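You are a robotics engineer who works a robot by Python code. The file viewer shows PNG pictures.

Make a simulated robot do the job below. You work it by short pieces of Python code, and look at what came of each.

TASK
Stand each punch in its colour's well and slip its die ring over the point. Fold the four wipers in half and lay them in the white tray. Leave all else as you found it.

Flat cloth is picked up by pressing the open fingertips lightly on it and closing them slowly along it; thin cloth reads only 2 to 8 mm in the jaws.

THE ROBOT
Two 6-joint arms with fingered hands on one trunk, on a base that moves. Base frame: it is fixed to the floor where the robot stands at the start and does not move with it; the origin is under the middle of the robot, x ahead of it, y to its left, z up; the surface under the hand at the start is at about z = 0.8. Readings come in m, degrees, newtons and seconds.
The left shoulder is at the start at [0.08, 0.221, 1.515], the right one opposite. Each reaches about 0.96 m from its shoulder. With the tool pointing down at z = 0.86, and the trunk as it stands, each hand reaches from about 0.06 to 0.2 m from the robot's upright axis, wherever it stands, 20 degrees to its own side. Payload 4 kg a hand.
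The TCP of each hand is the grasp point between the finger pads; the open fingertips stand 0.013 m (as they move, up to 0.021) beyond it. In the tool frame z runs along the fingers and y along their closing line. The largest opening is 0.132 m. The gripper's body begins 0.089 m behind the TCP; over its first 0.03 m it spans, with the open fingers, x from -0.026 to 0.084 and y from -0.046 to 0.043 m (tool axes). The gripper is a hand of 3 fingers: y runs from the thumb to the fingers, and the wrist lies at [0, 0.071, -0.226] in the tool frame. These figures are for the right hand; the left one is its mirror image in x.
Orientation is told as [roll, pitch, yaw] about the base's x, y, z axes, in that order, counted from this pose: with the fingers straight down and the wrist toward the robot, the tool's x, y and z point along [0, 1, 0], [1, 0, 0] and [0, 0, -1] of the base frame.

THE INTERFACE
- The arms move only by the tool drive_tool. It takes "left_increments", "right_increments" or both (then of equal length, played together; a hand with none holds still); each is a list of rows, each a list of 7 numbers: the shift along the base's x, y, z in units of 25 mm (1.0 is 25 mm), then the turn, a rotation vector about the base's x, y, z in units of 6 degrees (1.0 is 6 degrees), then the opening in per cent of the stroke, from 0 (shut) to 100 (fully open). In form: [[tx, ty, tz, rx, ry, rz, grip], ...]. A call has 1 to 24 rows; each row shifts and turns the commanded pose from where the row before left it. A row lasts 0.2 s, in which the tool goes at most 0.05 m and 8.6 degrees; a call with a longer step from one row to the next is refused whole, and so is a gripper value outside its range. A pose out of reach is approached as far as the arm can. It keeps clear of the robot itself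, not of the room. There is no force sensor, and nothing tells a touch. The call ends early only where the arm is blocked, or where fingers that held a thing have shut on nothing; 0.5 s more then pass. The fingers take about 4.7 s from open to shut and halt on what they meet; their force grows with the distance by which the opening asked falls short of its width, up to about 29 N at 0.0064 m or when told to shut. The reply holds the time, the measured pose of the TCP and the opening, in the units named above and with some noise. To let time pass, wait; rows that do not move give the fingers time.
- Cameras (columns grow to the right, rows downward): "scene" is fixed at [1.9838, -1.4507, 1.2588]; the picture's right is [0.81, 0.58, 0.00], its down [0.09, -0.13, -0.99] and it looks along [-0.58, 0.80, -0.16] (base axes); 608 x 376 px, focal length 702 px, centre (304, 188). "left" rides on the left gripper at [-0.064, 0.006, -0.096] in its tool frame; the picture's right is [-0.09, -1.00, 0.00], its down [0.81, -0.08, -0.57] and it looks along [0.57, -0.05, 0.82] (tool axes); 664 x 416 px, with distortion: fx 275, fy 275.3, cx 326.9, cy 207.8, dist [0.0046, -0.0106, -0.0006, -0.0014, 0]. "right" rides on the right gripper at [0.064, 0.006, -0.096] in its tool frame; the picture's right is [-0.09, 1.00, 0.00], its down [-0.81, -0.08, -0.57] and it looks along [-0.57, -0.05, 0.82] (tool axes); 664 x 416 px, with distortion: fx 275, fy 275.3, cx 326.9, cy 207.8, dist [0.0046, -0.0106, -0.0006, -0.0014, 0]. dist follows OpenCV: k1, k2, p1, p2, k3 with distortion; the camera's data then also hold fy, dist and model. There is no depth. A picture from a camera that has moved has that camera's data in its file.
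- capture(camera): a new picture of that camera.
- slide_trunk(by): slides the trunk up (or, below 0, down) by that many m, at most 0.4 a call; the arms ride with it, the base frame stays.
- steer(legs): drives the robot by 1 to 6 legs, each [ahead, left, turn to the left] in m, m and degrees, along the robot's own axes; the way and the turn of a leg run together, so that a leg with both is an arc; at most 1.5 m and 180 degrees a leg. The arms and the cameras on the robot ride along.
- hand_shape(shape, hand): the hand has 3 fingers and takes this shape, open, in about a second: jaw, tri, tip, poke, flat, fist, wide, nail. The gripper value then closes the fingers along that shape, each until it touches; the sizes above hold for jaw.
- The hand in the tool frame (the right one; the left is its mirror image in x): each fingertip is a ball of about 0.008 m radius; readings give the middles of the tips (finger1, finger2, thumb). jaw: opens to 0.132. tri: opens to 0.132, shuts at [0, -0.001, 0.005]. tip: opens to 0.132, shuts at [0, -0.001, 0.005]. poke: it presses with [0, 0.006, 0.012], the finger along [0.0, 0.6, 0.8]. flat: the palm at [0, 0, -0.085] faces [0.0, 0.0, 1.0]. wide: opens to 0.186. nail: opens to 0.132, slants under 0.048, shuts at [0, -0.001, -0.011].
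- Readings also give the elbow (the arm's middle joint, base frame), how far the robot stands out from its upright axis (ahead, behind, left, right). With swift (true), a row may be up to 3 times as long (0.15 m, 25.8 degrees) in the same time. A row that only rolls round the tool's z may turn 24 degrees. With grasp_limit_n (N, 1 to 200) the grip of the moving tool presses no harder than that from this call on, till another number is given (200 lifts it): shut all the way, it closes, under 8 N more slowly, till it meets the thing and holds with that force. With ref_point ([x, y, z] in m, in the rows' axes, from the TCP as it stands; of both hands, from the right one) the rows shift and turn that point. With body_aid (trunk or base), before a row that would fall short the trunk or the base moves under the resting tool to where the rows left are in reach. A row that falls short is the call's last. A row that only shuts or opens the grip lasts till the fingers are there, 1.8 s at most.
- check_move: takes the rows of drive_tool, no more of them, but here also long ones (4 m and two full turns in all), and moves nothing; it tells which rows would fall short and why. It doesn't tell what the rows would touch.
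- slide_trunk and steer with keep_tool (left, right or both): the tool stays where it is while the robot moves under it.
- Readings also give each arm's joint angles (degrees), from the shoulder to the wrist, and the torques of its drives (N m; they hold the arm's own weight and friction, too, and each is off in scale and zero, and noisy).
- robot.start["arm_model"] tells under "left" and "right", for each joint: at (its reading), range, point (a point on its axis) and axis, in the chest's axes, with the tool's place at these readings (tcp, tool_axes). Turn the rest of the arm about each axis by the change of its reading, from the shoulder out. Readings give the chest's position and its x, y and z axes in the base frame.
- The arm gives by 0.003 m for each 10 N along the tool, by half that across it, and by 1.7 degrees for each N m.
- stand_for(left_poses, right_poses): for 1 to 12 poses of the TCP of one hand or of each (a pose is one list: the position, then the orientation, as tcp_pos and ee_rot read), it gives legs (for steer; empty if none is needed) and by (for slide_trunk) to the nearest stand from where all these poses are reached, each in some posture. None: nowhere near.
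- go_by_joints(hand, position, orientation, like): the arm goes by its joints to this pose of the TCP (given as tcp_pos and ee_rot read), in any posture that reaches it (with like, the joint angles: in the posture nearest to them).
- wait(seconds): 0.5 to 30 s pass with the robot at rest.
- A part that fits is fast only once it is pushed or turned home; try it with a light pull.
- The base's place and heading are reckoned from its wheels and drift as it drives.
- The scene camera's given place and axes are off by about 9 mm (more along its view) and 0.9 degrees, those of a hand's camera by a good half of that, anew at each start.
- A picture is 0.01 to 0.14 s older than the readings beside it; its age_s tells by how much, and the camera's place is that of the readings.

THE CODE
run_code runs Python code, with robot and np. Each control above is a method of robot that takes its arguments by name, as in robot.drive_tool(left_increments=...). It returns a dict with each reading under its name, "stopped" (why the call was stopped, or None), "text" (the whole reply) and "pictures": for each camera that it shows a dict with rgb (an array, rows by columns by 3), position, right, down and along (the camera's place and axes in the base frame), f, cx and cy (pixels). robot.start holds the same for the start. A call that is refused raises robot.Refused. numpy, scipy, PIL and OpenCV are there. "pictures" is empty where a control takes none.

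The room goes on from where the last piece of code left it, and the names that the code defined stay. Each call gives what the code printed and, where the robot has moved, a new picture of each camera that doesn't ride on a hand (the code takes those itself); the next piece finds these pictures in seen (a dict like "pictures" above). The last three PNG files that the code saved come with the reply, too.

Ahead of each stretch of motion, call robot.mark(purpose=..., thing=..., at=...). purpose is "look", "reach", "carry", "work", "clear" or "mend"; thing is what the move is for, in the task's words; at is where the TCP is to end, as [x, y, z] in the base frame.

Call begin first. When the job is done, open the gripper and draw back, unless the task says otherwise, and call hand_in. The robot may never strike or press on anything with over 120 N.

Request:
begin()

```text
The code runs in /workdir/runs/start0.
time: 0.0
left_tcp_pos: [0.7285, 0.2213, 0.9975]
left_ee_rot: [0.0, -28.6, 0.0]
left_gripper_width: 0.1318
left_shape: jaw
left_fingertips: [[-0.012, 0.0746, 0.0046], [0.0118, 0.0742, 0.0047], [0.0007, -0.0741, 0.0041]]
left_joint angles: [0.0, 36.5, 0.0, 59.2, 0.0, -106.9, 0.0]
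left_joint torques: [-0.12, 21.92, -0.79, 8.26, -0.08, -0.07, 0.08]
left_elbow: [0.334, 0.221, 1.236]
right_tcp_pos: [0.6627, -0.0194, 1.057]
right_ee_rot: [-0.1, 0.3, 0.0]
right_gripper_width: 0.1318
right_shape: jaw
right_fingertips: [[0.0119, 0.0741, 0.0056], [-0.0116, 0.0744, 0.0053], [0.0001, -0.075, 0.0037]]
right_joint angles: [-17.2, 71.0, 0.0, 0.7, 11.6, -110.1, 17.4]
right_joint torques: [-0.51, 26.53, -0.64, 6.45, 0.11, -0.91, 0.2]
right_elbow: [0.431, -0.112, 1.428]
trunk travel left (down, up): [-0.767, 0.073]
robot x, y, heading: [-0.0001, 0.0005, -0.2]
stands out: [0.81, 0.29, 0.29, 0.31]
chest position: [0.006, 0.0009, 1.5145]
chest axes: [[1.0, 0.0, -0.0039], [0.0, 1.0, -0.0006], [0.0039, 0.0006, 1.0]]
at 0 s; pictures: scene
```

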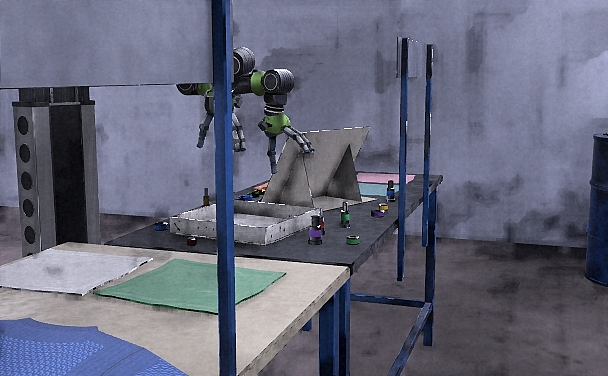

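```python
from PIL import Image
import json
print(robot.start.keys())
print(robot.start['arm_model'])
def save(p,name,s=2):
    im=Image.fromarray(p['rgb']); im=im.resize((int(im.width*s),int(im.height*s)),Image.LANCZOS); im.save(name)
P={}
for c in ['scene','left','right']:
    r=robot.capture(camera=c)
    P[c]=r['pictures'][c]
    print(c,{k:v for k,v in P[c].items() if k!='rgb'})
    save(P[c],c+'.png',2.5 if c=='scene' else 2)
```

```text
dict_keys(['stopped', 'text', 'time', 'left_tcp_pos', 'left_ee_rot', 'left_gripper_width', 'left_shape', 'left_fingertips', 'left_joint angles', 'left_joint torques', 'left_elbow', 'right_tcp_pos', 'right_ee_rot', 'right_gripper_width', 'right_shape', 'right_fingertips', 'right_joint angles', 'right_joint torques', 'right_elbow', 'trunk travel left (down, up)', 'robot x, y, heading', 'stands out', 'chest position', 'chest axes', 'pictures', 'arm_model'])
{'left': {'at': [-0.02, 36.51, 0.0, 59.24, -0.01, -106.94, -0.02], 'range': [[-107.0, 107.0], [-66.0, 124.0], [0.0, 0.0], [2.0, 147.0], [-164.0, 164.0], [-115.0, 115.0], [-172.0, 172.0]], 'point': [[0.0736, 0.2198, 0.1042], [0.074, 0.2199, 0.0006], [0.1413, 0.2199, -0.0896], [0.3287, 0.22, -0.2772], [0.4415, 0.22, -0.3036], [0.6728, 0.2199, -0.2793], [0.6595, 0.22, -0.3481]], 'axis': [[-0.0039, -0.0006, 1.0], [-0.0003, -1.0, -0.0006], [0.0, 0.0, 0.0], [-0.0003, -1.0, -0.0006], [-0.9946, 0.0003, -0.1042], [-0.0003, -1.0, -0.0008], [0.1901, -0.0009, 0.9818]], 'slides': [False, False, False, False, False, False, False], 'tcp': [0.7206, 0.2201, -0.5109], 'tool_axes': [[0.0006, 1.0, 0.0008], [0.8743, -0.0009, 0.4855], [0.4855, 0.0004, -0.8743]]}, 'right': {'at': [-17.2, 71.01, 0.0, 0.72, 11.63, -110.12, 17.39], 'range': [[-107.0, 107.0], [-66.0, 124.0], [0.0, 0.0], [2.0, 147.0], [-164.0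, 164.0], [-115.0, 115.0], [-172.0, 172.0]], 'point': [[0.0736, -0.2218, 0.1039], [0.074, -0.2218, 0.0003], [0.1758, -0.1903, -0.0359], [0.4249, -0.1132, -0.0844], [0.5131, -0.086, -0.1544], [0.7243, -0.0206, -0.2264], [0.6795, -0.0207, -0.2802]], 'axis': [[0.0039, 0.0006, -1.0], [0.2957, -0.9553, 0.0006], [0.0, 0.0, 0.0], [0.2957, -0.9553, 0.0006], [0.9084, 0.2809, -0.3098], [0.23, -0.9543, -0.1911], [-0.6404, -0.0005, -0.768]], 'slides': [False, False, False, False, False, False, False], 'tcp': [0.6543, -0.0207, -0.4522], 'tool_axes': [[-0.0005, 1.0, -0.0003], [1.0, 0.0005, 0.0031], [0.0031, -0.0003, -1.0]]}}
scene {'position': array([ 1.9838, -1.4507,  1.2588]), 'right': array([0.8124, 0.5831, 0.    ]), 'down': array([ 0.0918, -0.1278, -0.9875]), 'along': array([-0.5758,  0.8023, -0.1574]), 'f': 701.6, 'cx': 304.0, 'cy': 188.0, 'age_s': 0.049}
left {'position': array([0.6864, 0.1579, 1.0847]), 'right': array([-0.8749, -0.0911, -0.4757]), 'down': array([-0.34  ,  0.815 ,  0.4693]), 'along': array([ 0.3448,  0.5724, -0.744 ]), 'f': 275.0, 'cx': 326.9, 'cy': 207.8, 'fy': 275.3, 'dist': array([ 0.0046, -0.0106, -0.0006, -0.0014,  0.    ]), 'model': 'radial', 'age_s': 0.043}
right {'position': array([0.6704, 0.0449, 1.1534]), 'right': array([ 0.9956, -0.0936, -0.0058]), 'down': array([-0.0731, -0.814 ,  0.5763]), 'along': array([-0.0586, -0.5732, -0.8173]), 'f': 275.0, 'cx': 326.9, 'cy': 207.8, 'fy': 275.3, 'dist': array([ 0.0046, -0.0106, -0.0006, -0.0014,  0.    ]), 'model': 'radial', 'age_s': 0.041}
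at 0 s; pictures: scene.png, left.png, right.png
```

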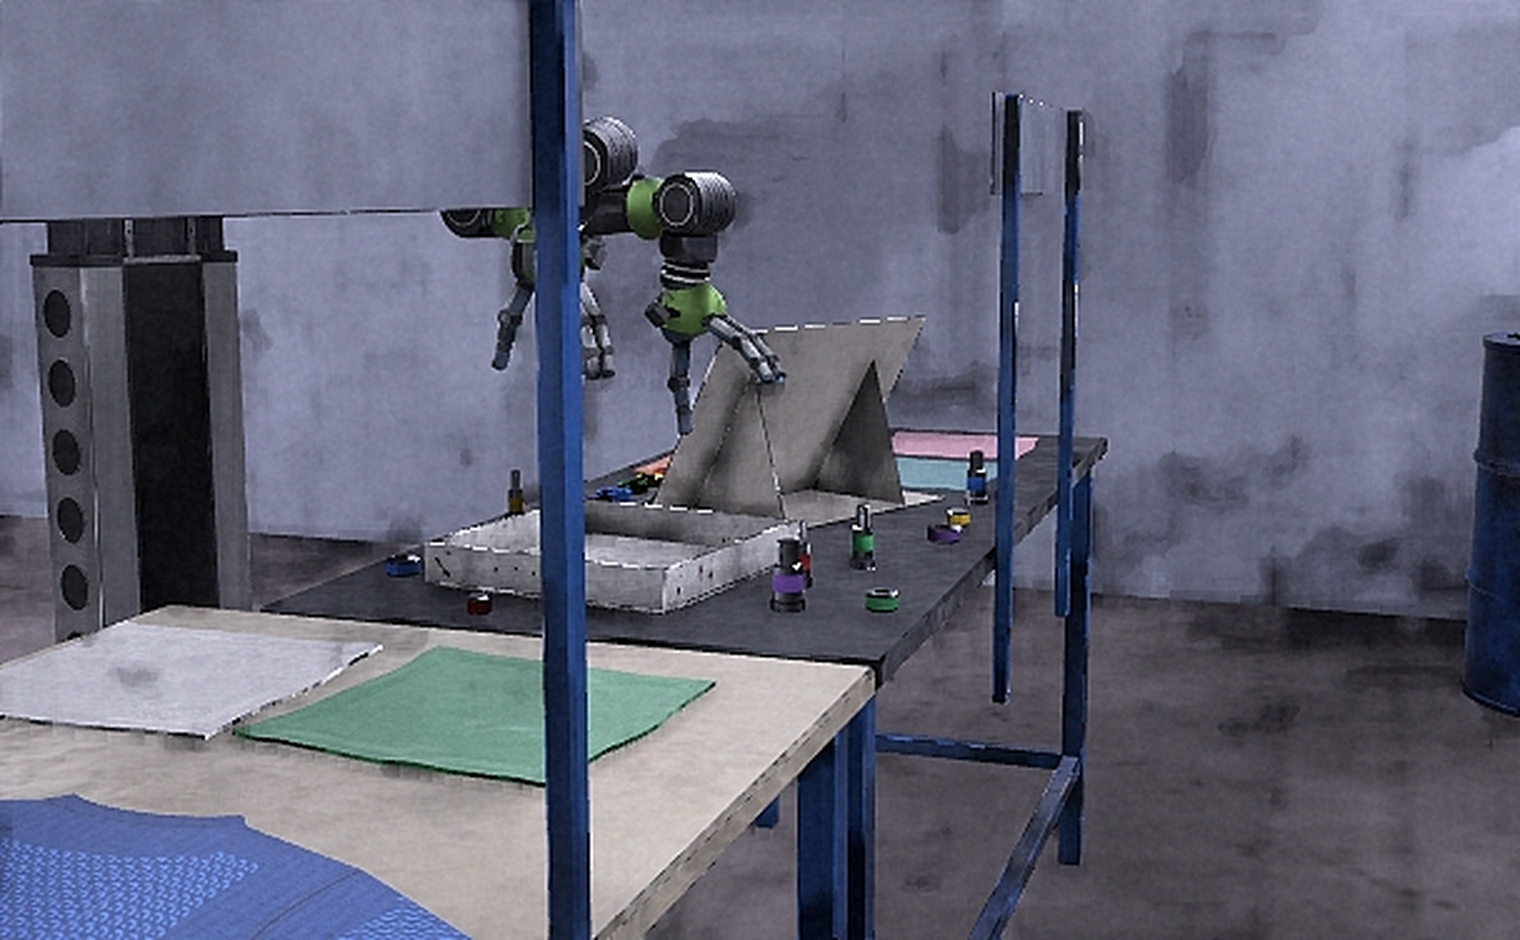

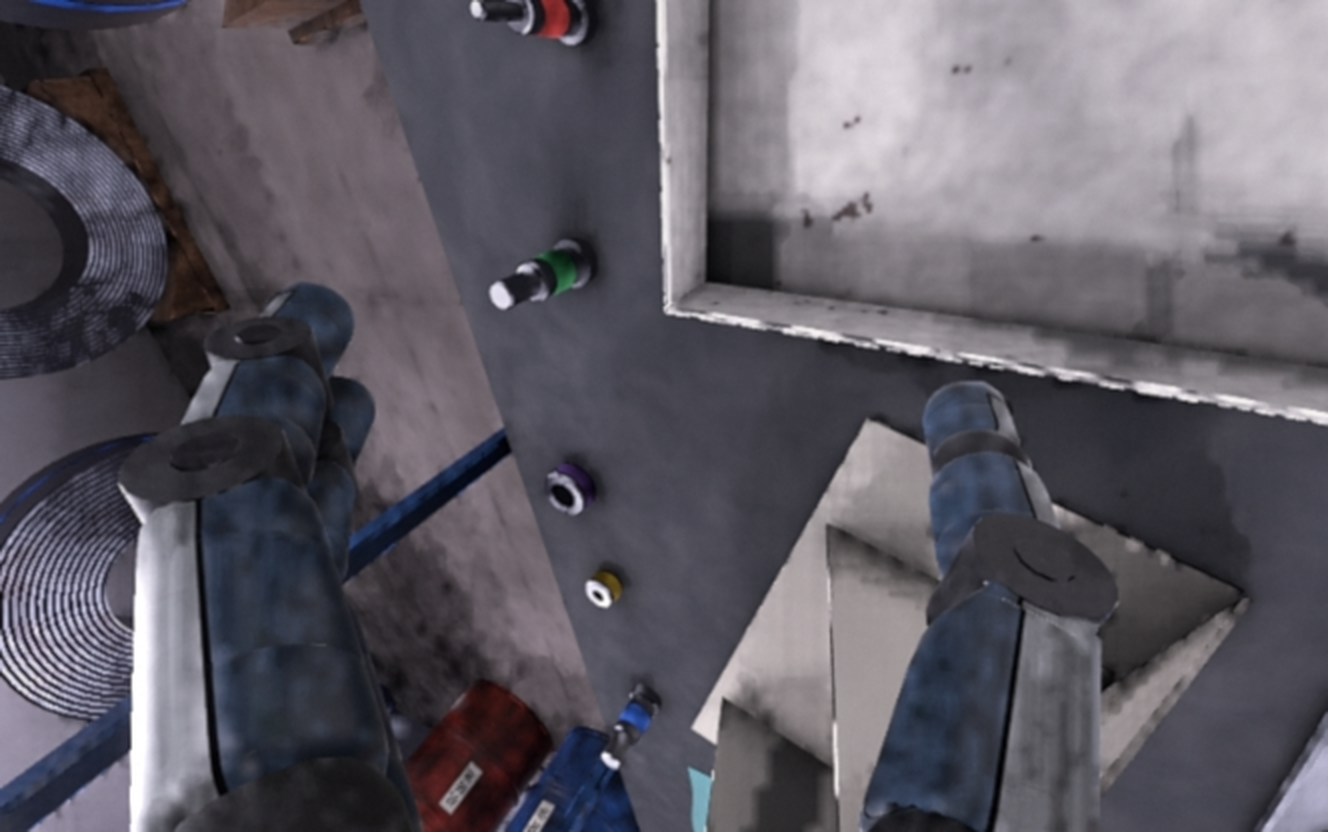

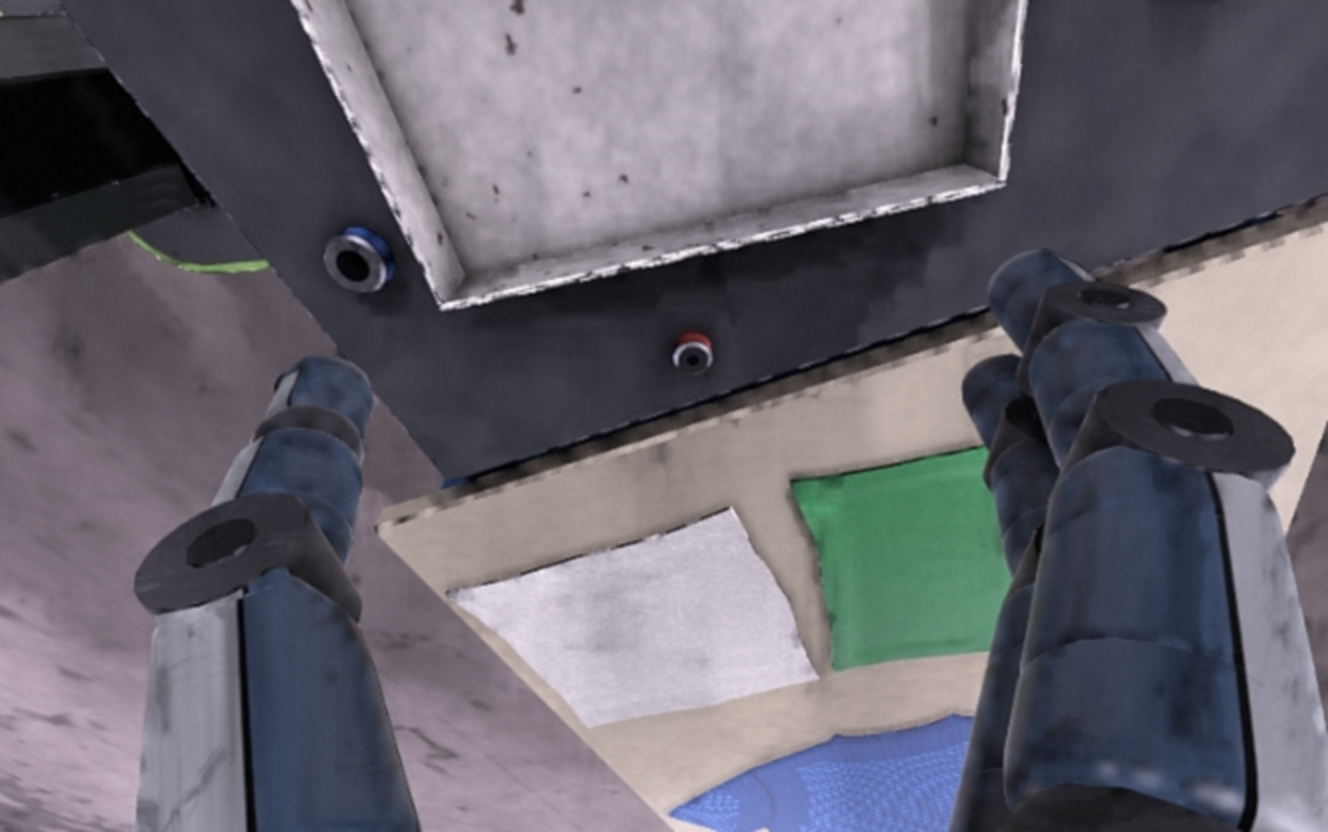

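```python
import cv2
from scipy.spatial.transform import Rotation as Rot
np.set_printoptions(precision=4,suppress=True,linewidth=150)
def Kof(p): return np.array([[p['f'],0,p['cx']],[0,p.get('fy',p['f']),p['cy']],[0,0,1.]])
def Rof(p): return np.array([p['right'],p['down'],p['along']]).T
def ray(p,u,v):
    d=np.array(p.get('dist',np.zeros(5)),float)
    xy=cv2.undistortPoints(np.array([[[u,v]]],float),Kof(p),d)[0,0]
    r=Rof(p)@np.array([xy[0],xy[1],1.]); return r/np.linalg.norm(r)
def bp(p,u,v,z=0.8):
    r=ray(p,u,v); o=np.array(p['position']); return o+r*(z-o[2])/r[2]
def proj(p,X):
    X=np.atleast_2d(np.array(X,float)); c=(X-np.array(p['position']))@Rof(p)
    d=np.array(p.get('dist',np.zeros(5)),float)
    uv,_=cv2.projectPoints(c,np.zeros(3),np.zeros(3),Kof(p),d)
    return uv.reshape(-1,2).squeeze()
def tri(obs):
    A=np.zeros((3,3));b=np.zeros(3)
    for p,u,v in obs:
        r=ray(p,u,v);M=np.eye(3)-np.outer(r,r);A+=M;b+=M@np.array(p['position'])
    X=np.linalg.solve(A,b)
    return X,[np.round(proj(p,X)-[u,v],1) for p,u,v in obs]
def crop(p,box,name,s=6):
    im=Image.fromarray(p['rgb']).crop(box); im=im.resize((im.width*s,im.height*s),Image.BICUBIC); im.save(name)
def ortho(p,xr,yr,z=0.8,res=0.001):
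    # top view: up = +x, left = +y
    xs=np.arange(xr[1],xr[0],-res); ys=np.arange(yr[1],yr[0],-res)
    X,Y=np.meshgrid(xs,ys,indexing='ij'); pts=np.stack([X,Y,np.full_like(X,z)],-1).reshape(-1,3)
    c=(pts-np.array(p['position']))@Rof(p)
    ok=c[:,2]>0.01; x=c[:,0]/np.maximum(c[:,2],0.01); y=c[:,1]/np.maximum(c[:,2],0.01)
    d=np.array(p.get('dist',np.zeros(5))); r2=x*x+y*y; ok&=r2<3
    k=1+d[0]*r2+d[1]*r2*r2
    xd=x*k+2*d[2]*x*y+d[3]*(r2+2*x*x); yd=y*k+d[2]*(r2+2*y*y)+2*d[3]*x*y
    K=Kof(p); u=np.where(ok,K[0,0]*xd+K[0,2],-10); v=np.where(ok,K[1,1]*yd+K[1,2],-10)
    im=cv2.remap(p['rgb'],u.reshape(X.shape).astype(np.float32),v.reshape(X.shape).astype(np.float32),cv2.INTER_CUBIC)
    return im
def grid(im,xr,yr,res,step=0.1):
    im=im.copy()
    for x in np.arange(np.ceil(xr[0]/step)*step,xr[1],step):
        r=int(round((xr[1]-x)/res)); ov=im.copy(); cv2.line(ov,(0,r),(im.shape[1],r),(255,255,0),1); im=cv2.addWeighted(ov,.3,im,.7,0); cv2.putText(im,'%.2f'%x,(2,r-2),0,0.45,(255,255,0),1)
    for y in np.arange(np.ceil(yr[0]/step)*step,yr[1],step):
        c=int(round((yr[1]-y)/res)); ov=im.copy(); cv2.line(ov,(c,0),(c,im.shape[0]),(255,255,0),1); im=cv2.addWeighted(ov,.3,im,.7,0); cv2.putText(im,'%.2f'%y,(c+2,12),0,0.45,(255,255,0),1)
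    return im
xr=(0.0,1.6);yr=(-1.3,1.6)
for c in P:
    Image.fromarray(grid(ortho(P[c],xr,yr,0.8,0.002),xr,yr,0.002,0.2)).save('o_'+c+'.png')
```

```text
at 0 s; pictures: o_scene.png, o_left.png, o_right.png
```

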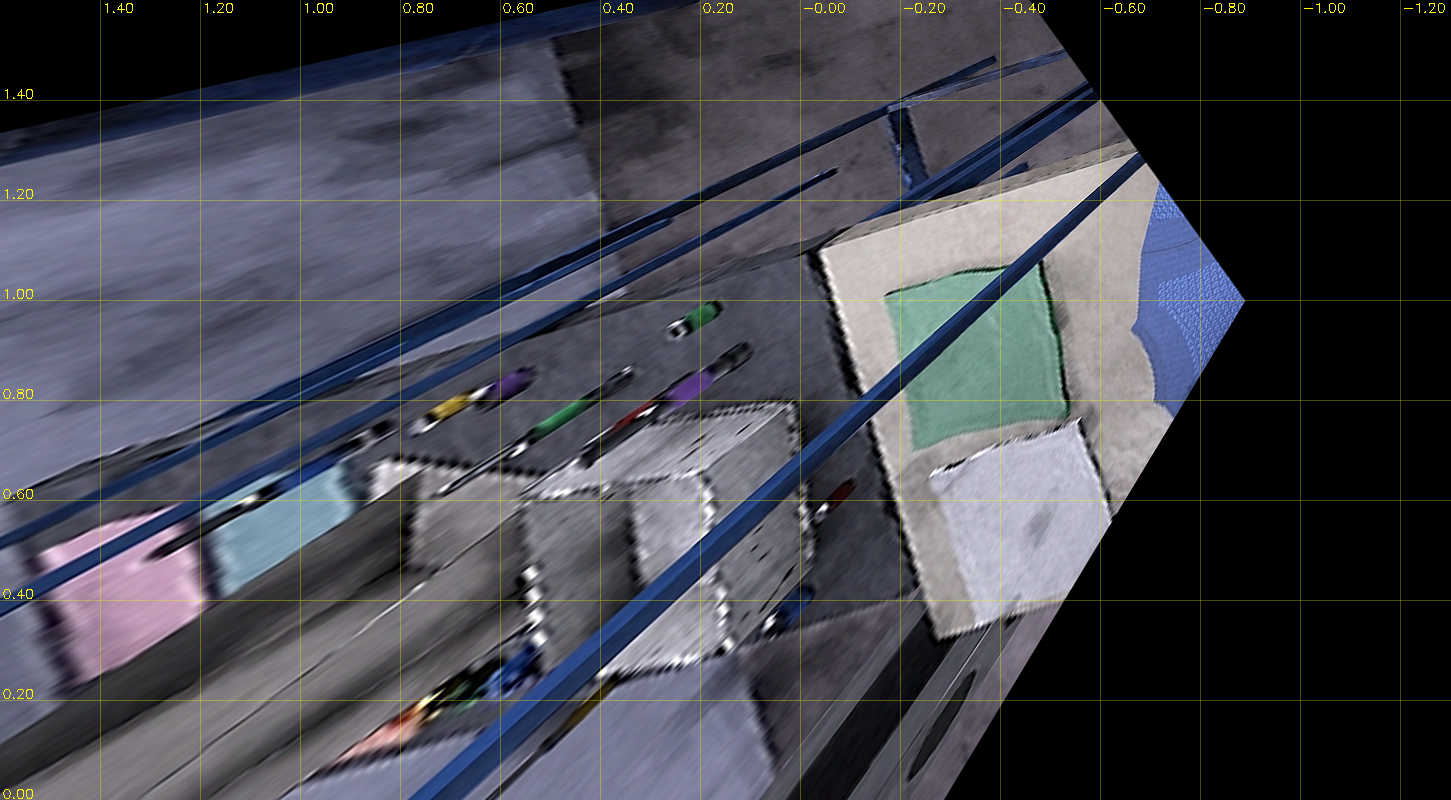

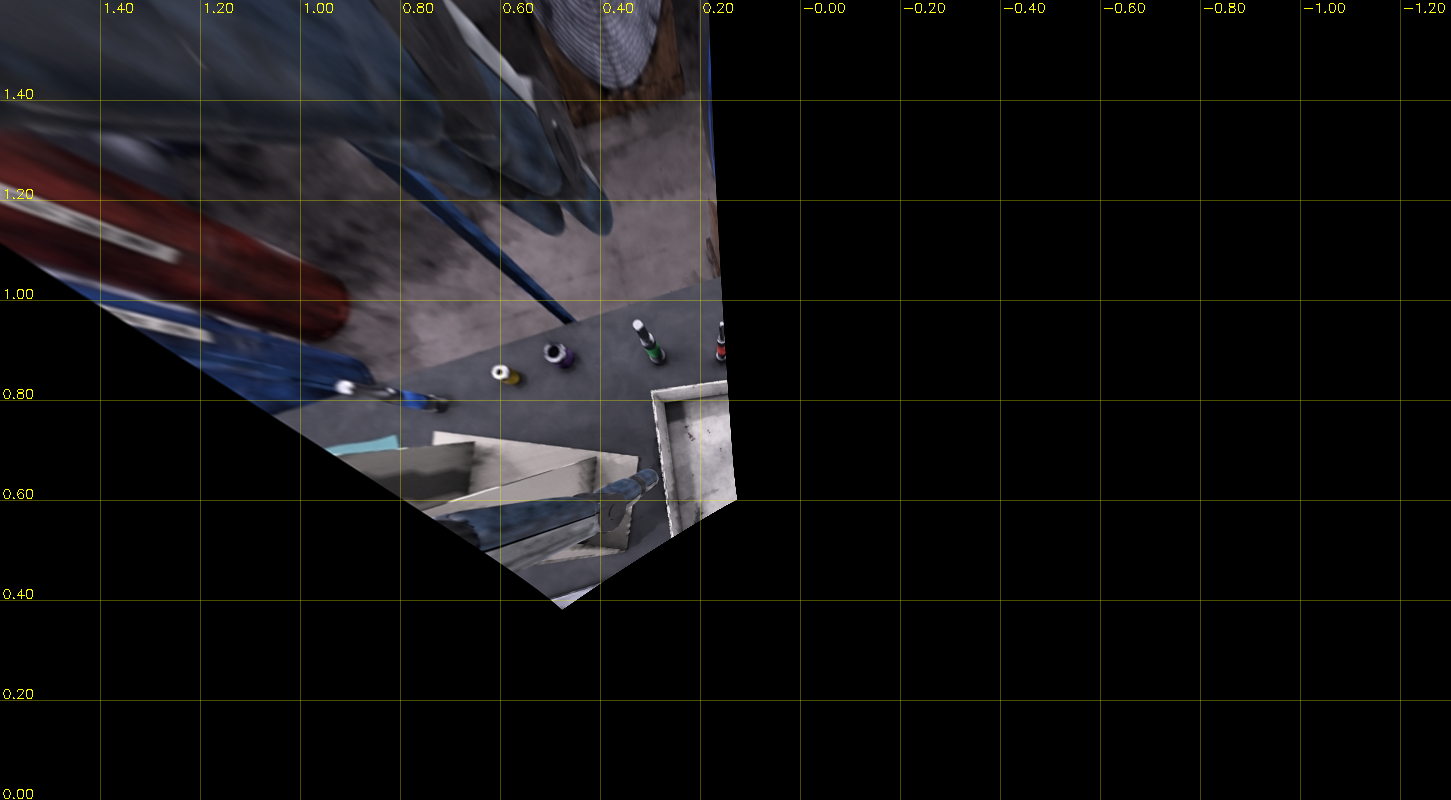

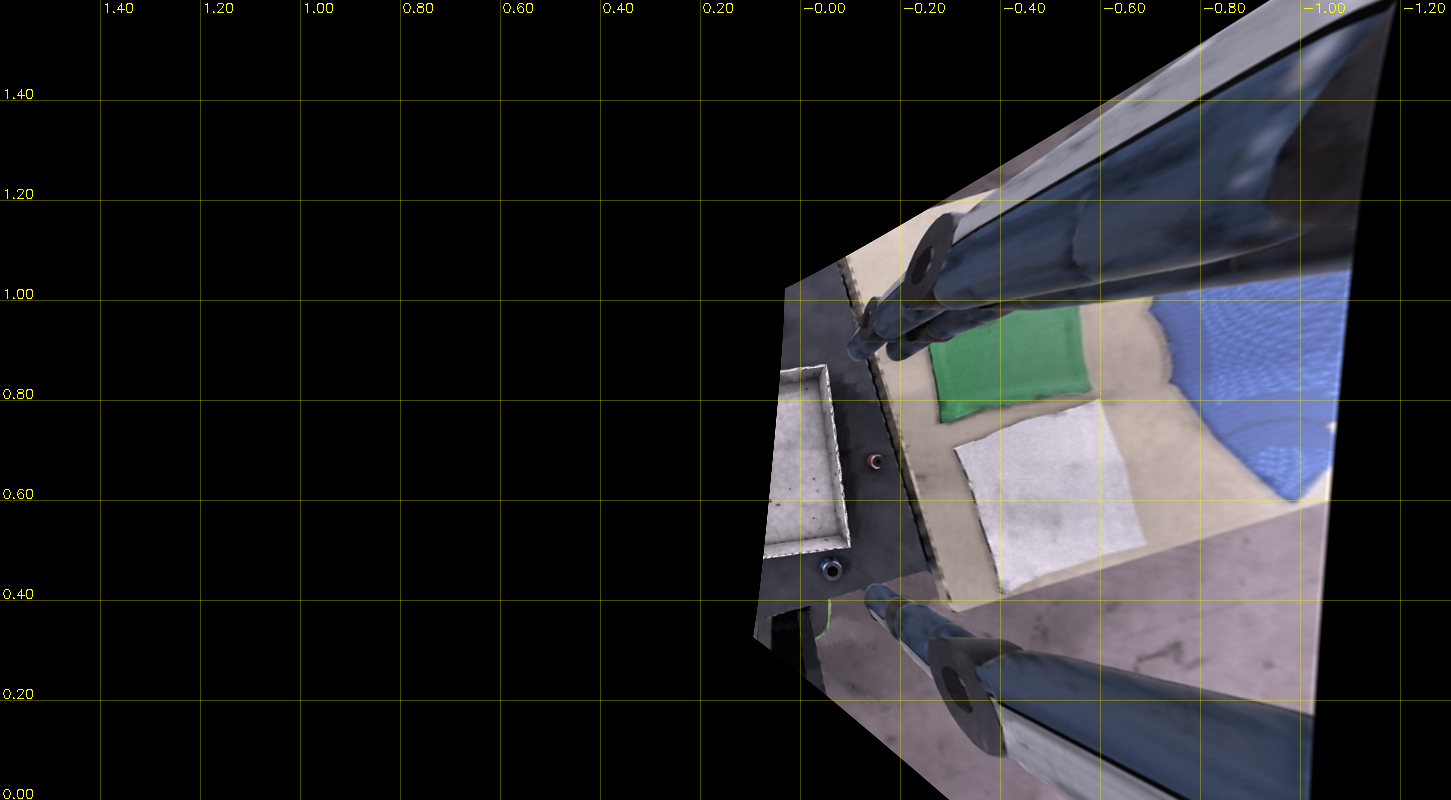

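```python
def cap(c,n=1):
    ps=[robot.capture(camera=c)['pictures'][c] for _ in range(n)]
    p=dict(ps[-1]); p['rgb']=np.mean([q['rgb'].astype(float) for q in ps],0).round().astype(np.uint8)
    for k in ['position','right','down','along']: p[k]=np.mean([q[k] for q in ps],0)
    return p
S0=cap('scene',8)
L0=cap('left',4);R0=cap('right',4)
def gam(p,g=0.7):
    q=dict(p); q['rgb']=(255*(p['rgb']/255.)**g).astype(np.uint8); return q
crop(gam(S0),(140,110,300,270),'a.png',8)
crop(gam(S0),(290,110,450,270),'b.png',8)
```

```text
at 0 s; pictures: a.png, b.png
```

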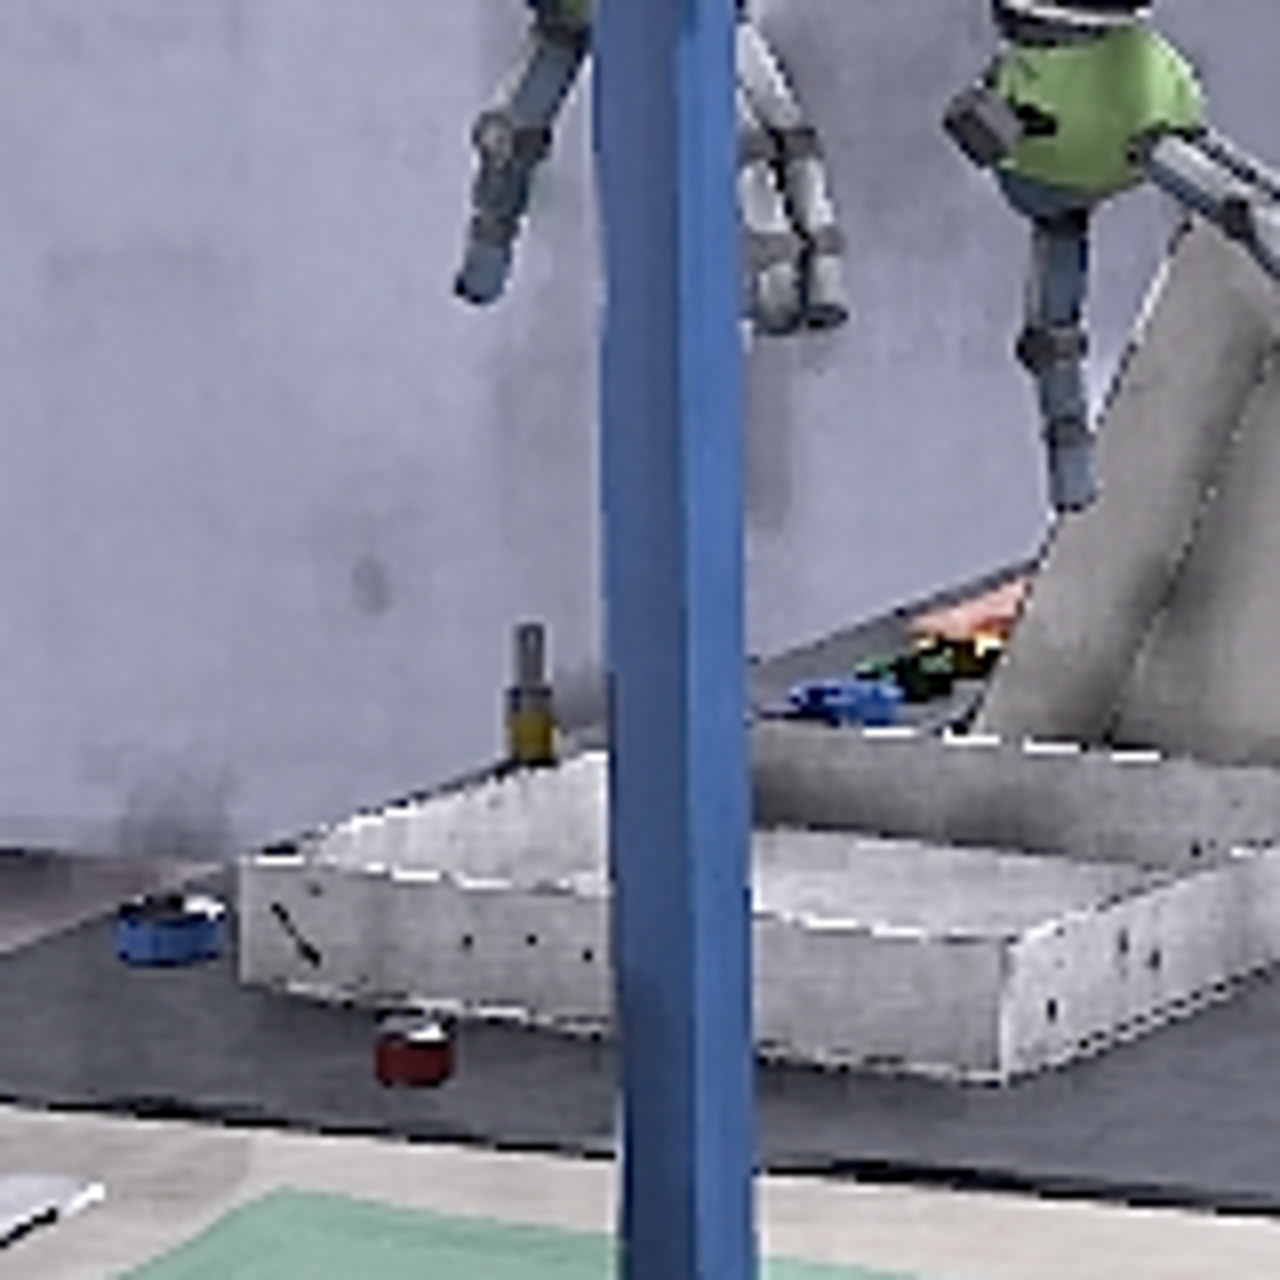

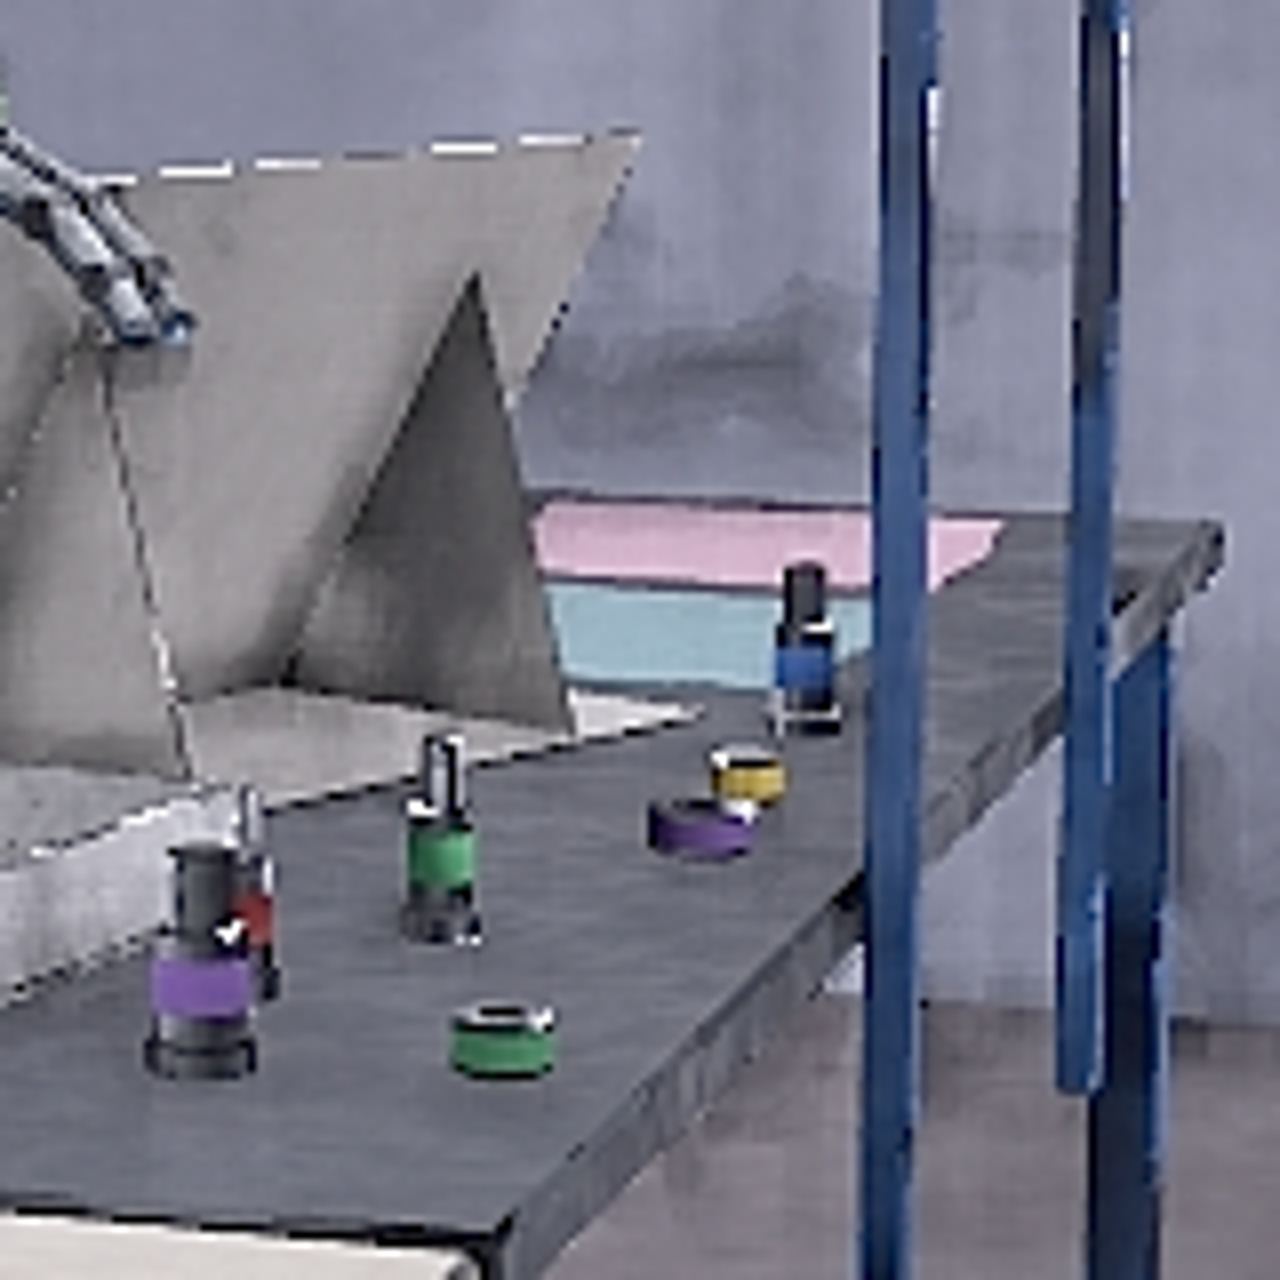

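```python
from scipy.optimize import least_squares
AM=robot.start['arm_model']
R00=np.array([[0,1,0],[1,0,0],[0,0,-1.]]).T
def rpy2R(e): return Rot.from_euler('xyz',e,degrees=True).as_matrix()@R00
def R2rpy(R): return Rot.from_matrix(R@R00.T).as_euler('xyz',degrees=True)
def rotm(a,t):
    a=np.asarray(a,float); n=np.linalg.norm(a)
    if n<1e-9: return np.eye(3)
    x,y,z=a/n; c=np.cos(t); s=np.sin(t); C=1-c
    return np.array([[c+x*x*C,x*y*C-z*s,x*z*C+y*s],[y*x*C+z*s,c+y*y*C,y*z*C-x*s],[z*x*C-y*s,z*y*C+x*s,c+z*z*C]])
def fk(h,q):
    m=AM[h]; R=np.eye(3); t=np.zeros(3); pts=[]
    for i in range(7):
        p=np.array(m['point'][i]); pts.append(R@p+t)
        Ri=rotm(m['axis'][i],np.radians(q[i]-m['at'][i]))
        t=R@(p-Ri@p)+t; R=R@Ri
    return R@np.array(m['tcp'])+t, R@np.array(m['tool_axes']).T, np.array(pts)
st=robot.start
for h in ['left','right']:
    p,R,pts=fk(h,st[h+'_joint angles'])
    Rc=np.array(st['chest axes']).T
    print(h,Rc@p+st['chest position'],R2rpy(Rc@R),R2rpy(Rc.T@R),Rc.T@p+st['chest position'])
    print(fk(h,[0,0,0,0,0,0,0]))
# scene calibration from fingertips and table things
def tips(r,h):
    R=rpy2R(r[h+'_ee_rot']); return [np.array(r[h+'_tcp_pos'])+R@np.array(t) for t in r[h+'_fingertips']]
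for h in ['left','right']:
    print(h,np.array(tips(st,h)),proj(S0,tips(st,h)))
print('meas R thumb',140+480/8,110+285/8,'f',140+825/8,110+308/8,140+775/8,110+315/8)
print('meas L thumb',140+1073/8,110+490/8,'f',290+175/8,110+325/8,290+135/8,110+325/8)
```

```text
left [0.7245 0.2209 1.0003] [  0.0056 -28.81     0.0017] [  0.0843 -29.2569  -0.0366] [0.7285 0.2215 1.0062]
(array([ 0.1687,  0.2205, -0.9343]), array([[-0.0001,  0.7635,  0.6459],
       [ 1.    , -0.0003,  0.0005],
       [ 0.0006,  0.6459, -0.7635]]), array([[ 0.0736,  0.2198,  0.1042],
       [ 0.074 ,  0.2199,  0.0006],
       [ 0.0744,  0.2199, -0.1119],
       [ 0.1134,  0.2201, -0.3742],
       [ 0.0759,  0.2202, -0.4838],
       [ 0.0769,  0.2203, -0.7164],
       [ 0.0772,  0.2204, -0.7865]]))
right [ 0.6584 -0.0202  1.0595] [-0.0894  0.047   0.0266] [-0.0209 -0.3999  0.0264] [ 0.662  -0.0197  1.0646]
(array([ 0.1685, -0.2212, -0.9346]), array([[-0.    ,  0.7635,  0.6458],
       [ 1.    , -0.0003,  0.0004],
       [ 0.0006,  0.6458, -0.7635]]), array([[ 0.0736, -0.2218,  0.1039],
       [ 0.074 , -0.2218,  0.0003],
       [ 0.0744, -0.2217, -0.1122],
       [ 0.1134, -0.2215, -0.3746],
       [ 0.0759, -0.2215, -0.4842],
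       [ 0.0768, -0.2213, -0.7167],
       [ 0.0771, -0.2214, -0.7867]]))
left [[0.7962 0.2093 1.0292]
 [0.7959 0.2331 1.0289]
 [0.6654 0.222  0.9584]] [[305.0735 155.7162]
 [309.6812 155.0709]
 [272.7432 175.5305]]
right [[ 0.7368 -0.0075  1.051 ]
 [ 0.7371 -0.031   1.0513]
 [ 0.5877 -0.0193  1.0537]] [[240.9341 153.5541]
 [235.3005 154.2072]
 [198.0973 149.6239]]
meas R thumb 200.0 145.625 f 243.125 148.5 236.875 149.375
meas L thumb 274.125 171.25 f 311.875 150.625 306.875 150.625
at 0 s; pictures: none, as the robot has not moved
```

```python
def adj(p,rv,dt=np.zeros(3)):
    q=dict(p); Rm=Rot.from_rotvec(rv).as_matrix()
    for k in ['right','down','along']: q[k]=Rm@p[k]
    q['position']=p['position']+dt; return q
W=np.array(tips(st,'left')+tips(st,'right'))
M=np.array([[306.9,150.6],[311.9,150.6],[274.1,171.25],[243.1,148.5],[236.9,149.4],[200,145.6]])-0.5
A=lambda u,v:(140+u/8-.5,110+v/8-.5)
B=lambda u,v:(290+u/8-.5,110+v/8-.5)
H=lambda u,v:(u/2-.5,v/2-.5)
pairs={'red ring top':[(R0,*H(692,357)),A(415,1025)],'blue ring top':[(R0,*H(353,264)),A(170,905)],
'tray corner NR':[(R0,*H(443,307)),A(240,860)],'tray corner FR':[(R0,*H(1003,184)),A(1005,940)],
'green punch top':[(L0,*H(501,294)),B(442,738)],'red punch top':[(L0,*H(478,10)),B(248,788)],'blue punch top':[(L0,*H(610,762)),B(805,566)],
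'purple ring top':[(L0,*H(566,494)),B(702,808)],'yellow ring top':[(L0,*H(600,594)),B(750,753)],'plate corner':[(L0,*H(693,728)),B(705,710)],
'green cloth c':[(R0,*H(792,481)),(174.5,258.5)],'white cloth c':[(R0,*H(732,507)),(152.5,258.5)],'white c2':[(R0,*H(818,680)),(83,294.5)],'green c2':[(R0,*H(834,669)),(93.5,293)],'beige corner':[(R0,*H(377,527)),(67,241.5)]}
def res(x):
    S=adj(S0,x[:3],x[3:6]); r=list((proj(S,W)-M).ravel())
    for k,(o,s) in pairs.items():
        X,e=tri([o,(S,*s)]); r+=list((proj(S,X)-s)*0.5)
    return np.r_[r,x[3:6]/0.009*0.5]
sol=least_squares(res,np.zeros(6)); SC=sol.x; print(SC,np.degrees(SC[:3]))
S=adj(S0,SC[:3],SC[3:6])
for k,(o,s) in pairs.items(): print(k,*tri([o,(S,*s)]))
for k,s in {'purple punch base':B(200,1062),'green ring base':B(503,1066),'green punch base':B(442,932),'blue punch base':B(807,725),'table far R':B(490,1235),'table far L':B(1215,522)}.items(): print(k,bp(S,*s))
for z in [0.87,0.88,0.89]: print('yellow top',bp(S,*A(530,625),z))
```

```text
[-0.0052 -0.0059  0.0033 -0.0007  0.0048  0.0001] [-0.2992 -0.3353  0.1875]
red ring top [ 0.6752 -0.1435  0.8191] [array([-1. ,  1.1]), array([0.8, 0.3])]
blue ring top [ 0.4666 -0.0595  0.8174] [array([-1.3,  1.5]), array([0.8, 0.5])]
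tray corner NR [ 0.5271 -0.0812  0.8457] [array([-1.2,  1.4]), array([0.7, 0.4])]
tray corner FR [ 0.8408 -0.0374  0.8518] [array([-1.1,  0.7]), array([ 0.4, -0.1])]
green punch top [0.8832 0.2816 0.8747] [array([-1.2,  0.8]), array([-0.3,  0.4])]
red punch top [0.8817 0.1582 0.8762] [array([-0.4,  0.3]), array([-0.1,  0.1])]
blue punch top [0.7916 0.7233 0.8743] [array([-0.9,  1.1]), array([-0.2,  0.7])]
purple ring top [0.884  0.4737 0.8167] [array([-1.1,  0.9]), array([-0.4,  0.6])]
yellow ring top [0.847  0.5765 0.818 ] [array([-1.5,  1.3]), array([-0.5,  0.9])]
plate corner [0.738  0.7298 0.8027] [array([-1.,  1.]), array([-0.4,  0.7])]
green cloth c [ 0.7532 -0.2796  0.8038] [array([-1. ,  1.2]), array([1.1, 0.4])]
white cloth c [ 0.703  -0.3067  0.8019] [array([-0.6,  0.7]), array([0.7, 0.3])]
white c2 [ 0.801  -0.5878  0.8051] [array([ 0.4, -0.7]), array([-0.7, -0.6])]
green c2 [ 0.8164 -0.5707  0.805 ] [array([-0.2,  0.4]), array([0.4, 0.3])]
beige corner [ 0.3712 -0.3129  0.7953] [array([-1.4,  1.9]), array([1. , 1.1])]
purple punch base [0.9217 0.0727 0.8   ]
green ring base [1.0076 0.1287 0.8   ]
green punch base [0.879  0.2917 0.8   ]
blue punch base [0.7814 0.7489 0.8   ]
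table far R [ 1.1161 -0.0526  0.8   ]
table far L [0.6608 1.436  0.8   ]
yellow top [0.3509 0.2491 0.87  ]
yellow top [0.3928 0.2055 0.88  ]
yellow top [0.4348 0.1619 0.89  ]
at 0 s; pictures: none, as the robot has not moved
```

```python
ST={'r':robot.start}
def upd(r):
    if 'left_tcp_pos' in r: ST['r']=r
    return r
def pose(h):
    r=ST['r']; return np.array(r[h+'_tcp_pos']),rpy2R(r[h+'_ee_rot'])
GR={'left':100.,'right':100.}
def chest(r=None):
    r=r or ST['r']; return np.array(r['chest position']),np.array(r['chest axes']).T
def ik(h,p,R,q0=None,ch=None):
    c,Rc=ch or chest()
    pl=Rc.T@(np.array(p)-c); Rl=Rc.T@R
    rg=np.array(AM[h]['range']); idx=[0,1,3,4,5,6]
    q0=np.array(ST['r'][h+'_joint angles'] if q0 is None else q0,float)
    def f(x):
        q=np.zeros(7); q[idx]=x; a,b,_=fk(h,q)
        return np.r_[(a-pl)*10,Rot.from_matrix(b@Rl.T).as_rotvec()]
    s=least_squares(f,np.clip(q0[idx],rg[idx,0]+.01,rg[idx,1]-.01),bounds=(rg[idx,0],rg[idx,1]),x_scale=30,max_nfev=60)
    q=np.zeros(7); q[idx]=s.x
    return q,np.linalg.norm(s.fun[:3])/10,np.degrees(np.linalg.norm(s.fun[3:]))
def toR(o):
    o=np.array(o,float); return o if o.shape==(3,3) else rpy2R(o)
def seg(p0,R0_,p1,R1,g0,g1,n):
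    dp=(np.array(p1)-p0)/n/0.025; rv=np.degrees(Rot.from_matrix(R1@R0_.T).as_rotvec())/n/6
    return [list(dp)+list(rv)+[g1] for i in range(n)]
def nrows(p0,R0_,p1,R1,v=0.04,w=8):
    return max(1,int(np.ceil(max(np.linalg.norm(np.array(p1)-p0)/v,np.degrees(Rot.from_matrix(R1@R0_.T).magnitude())/w)-1e-6)))
def mkrows(h,wps,v=0.04,w=8,start=None):
    p,R=start or pose(h); g=GR[h]; rows=[]
    for wp in wps:
        p1=p if wp[0] is None else np.array(wp[0],float); R1=R if wp[1] is None else toR(wp[1])
        g1=g if len(wp)<3 or wp[2] is None else wp[2]
        n=wp[3] if len(wp)>3 else nrows(p,R,p1,R1,v,w)
        rows+=seg(p,R,p1,R1,g,g1,n); p,R,g=p1,R1,g1
    return [[float(x) for x in r] for r in rows]
def show(r=None):
    r=r or ST['r']
    print('t',r['time'],'stopped',r['stopped'],'base',r['robot x, y, heading'],'chest z',r['chest position'][2])
    for h in ['left','right']: print(' ',h,r[h+'_tcp_pos'],r[h+'_ee_rot'],'w',r[h+'_gripper_width'],'q',r[h+'_joint angles'])
def drive(rows,**kw):
    n=max(len(v) for v in rows.values())
    for h in rows: rows[h]=rows[h]+[[0,0,0,0,0,0,rows[h][-1][6]]]*(n-len(rows[h]))
    for i in range(0,n,24):
        r=upd(robot.drive_tool(**{h+'_increments':rows[h][i:i+24] for h in rows},**kw))
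        for h in rows: GR[h]=rows[h][i:i+24][-1][6]
        if r['stopped']: print('STOPPED',r['text'][:600]); break
    return r
def go(h,wps,v=0.04,w=8,**kw): return drive({h:mkrows(h,wps,v,w)},**kw)
def chk(h,wps,v=0.04,w=8):
    r=robot.check_move(**{h+'_increments':mkrows(h,wps,v,w)[:24]}); print(r['text']); return r
for p,o in [([0.40,0.30,1.15],[0,-15,0]),([0.40,0.33,1.15],[10,-20,0]),([0.40,0.33,1.15],[10,-30,0])]:
    print(ik('left',p,rpy2R(o)))
chk('left',[([0.40,0.33,1.15],[10,-25,0])])
```

```text
(array([  15.1461,  -20.0805,    0.    ,  147.    ,   -6.1381, -115.    ,  -19.776 ]), np.float64(0.023168114496923395), np.float64(35.845284168411084))
(array([  13.1227,  -19.2206,    0.    ,  147.    ,  -16.5763, -115.    ,  -19.8684]), np.float64(0.015946731093557397), np.float64(29.422890044651457))
(array([  14.7227,  -18.9338,    0.    ,  147.    ,  -12.9246, -115.    ,  -17.2334]), np.float64(0.014924532534341927), np.float64(20.365128300839704))
left hand would fall short: row 2, 3, 4, 5, 6, 7, 8, 9, 10 (row 2: joint 5 at its end (1 is at the shoulder); short by 0.027 m and 1.0 degrees; no clear posture reaches the last pose from here; it does with the base 0.424 m ahead and -0.424 to the left; with body_aid the robot looks for a place from which the rows are in reach)
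left fingertips at the last pose, as now bent (base frame): [[0.468, 0.319, 1.176], [0.466, 0.342, 1.179], [0.332, 0.33, 1.115]]
at 0 s; pictures: scene
```

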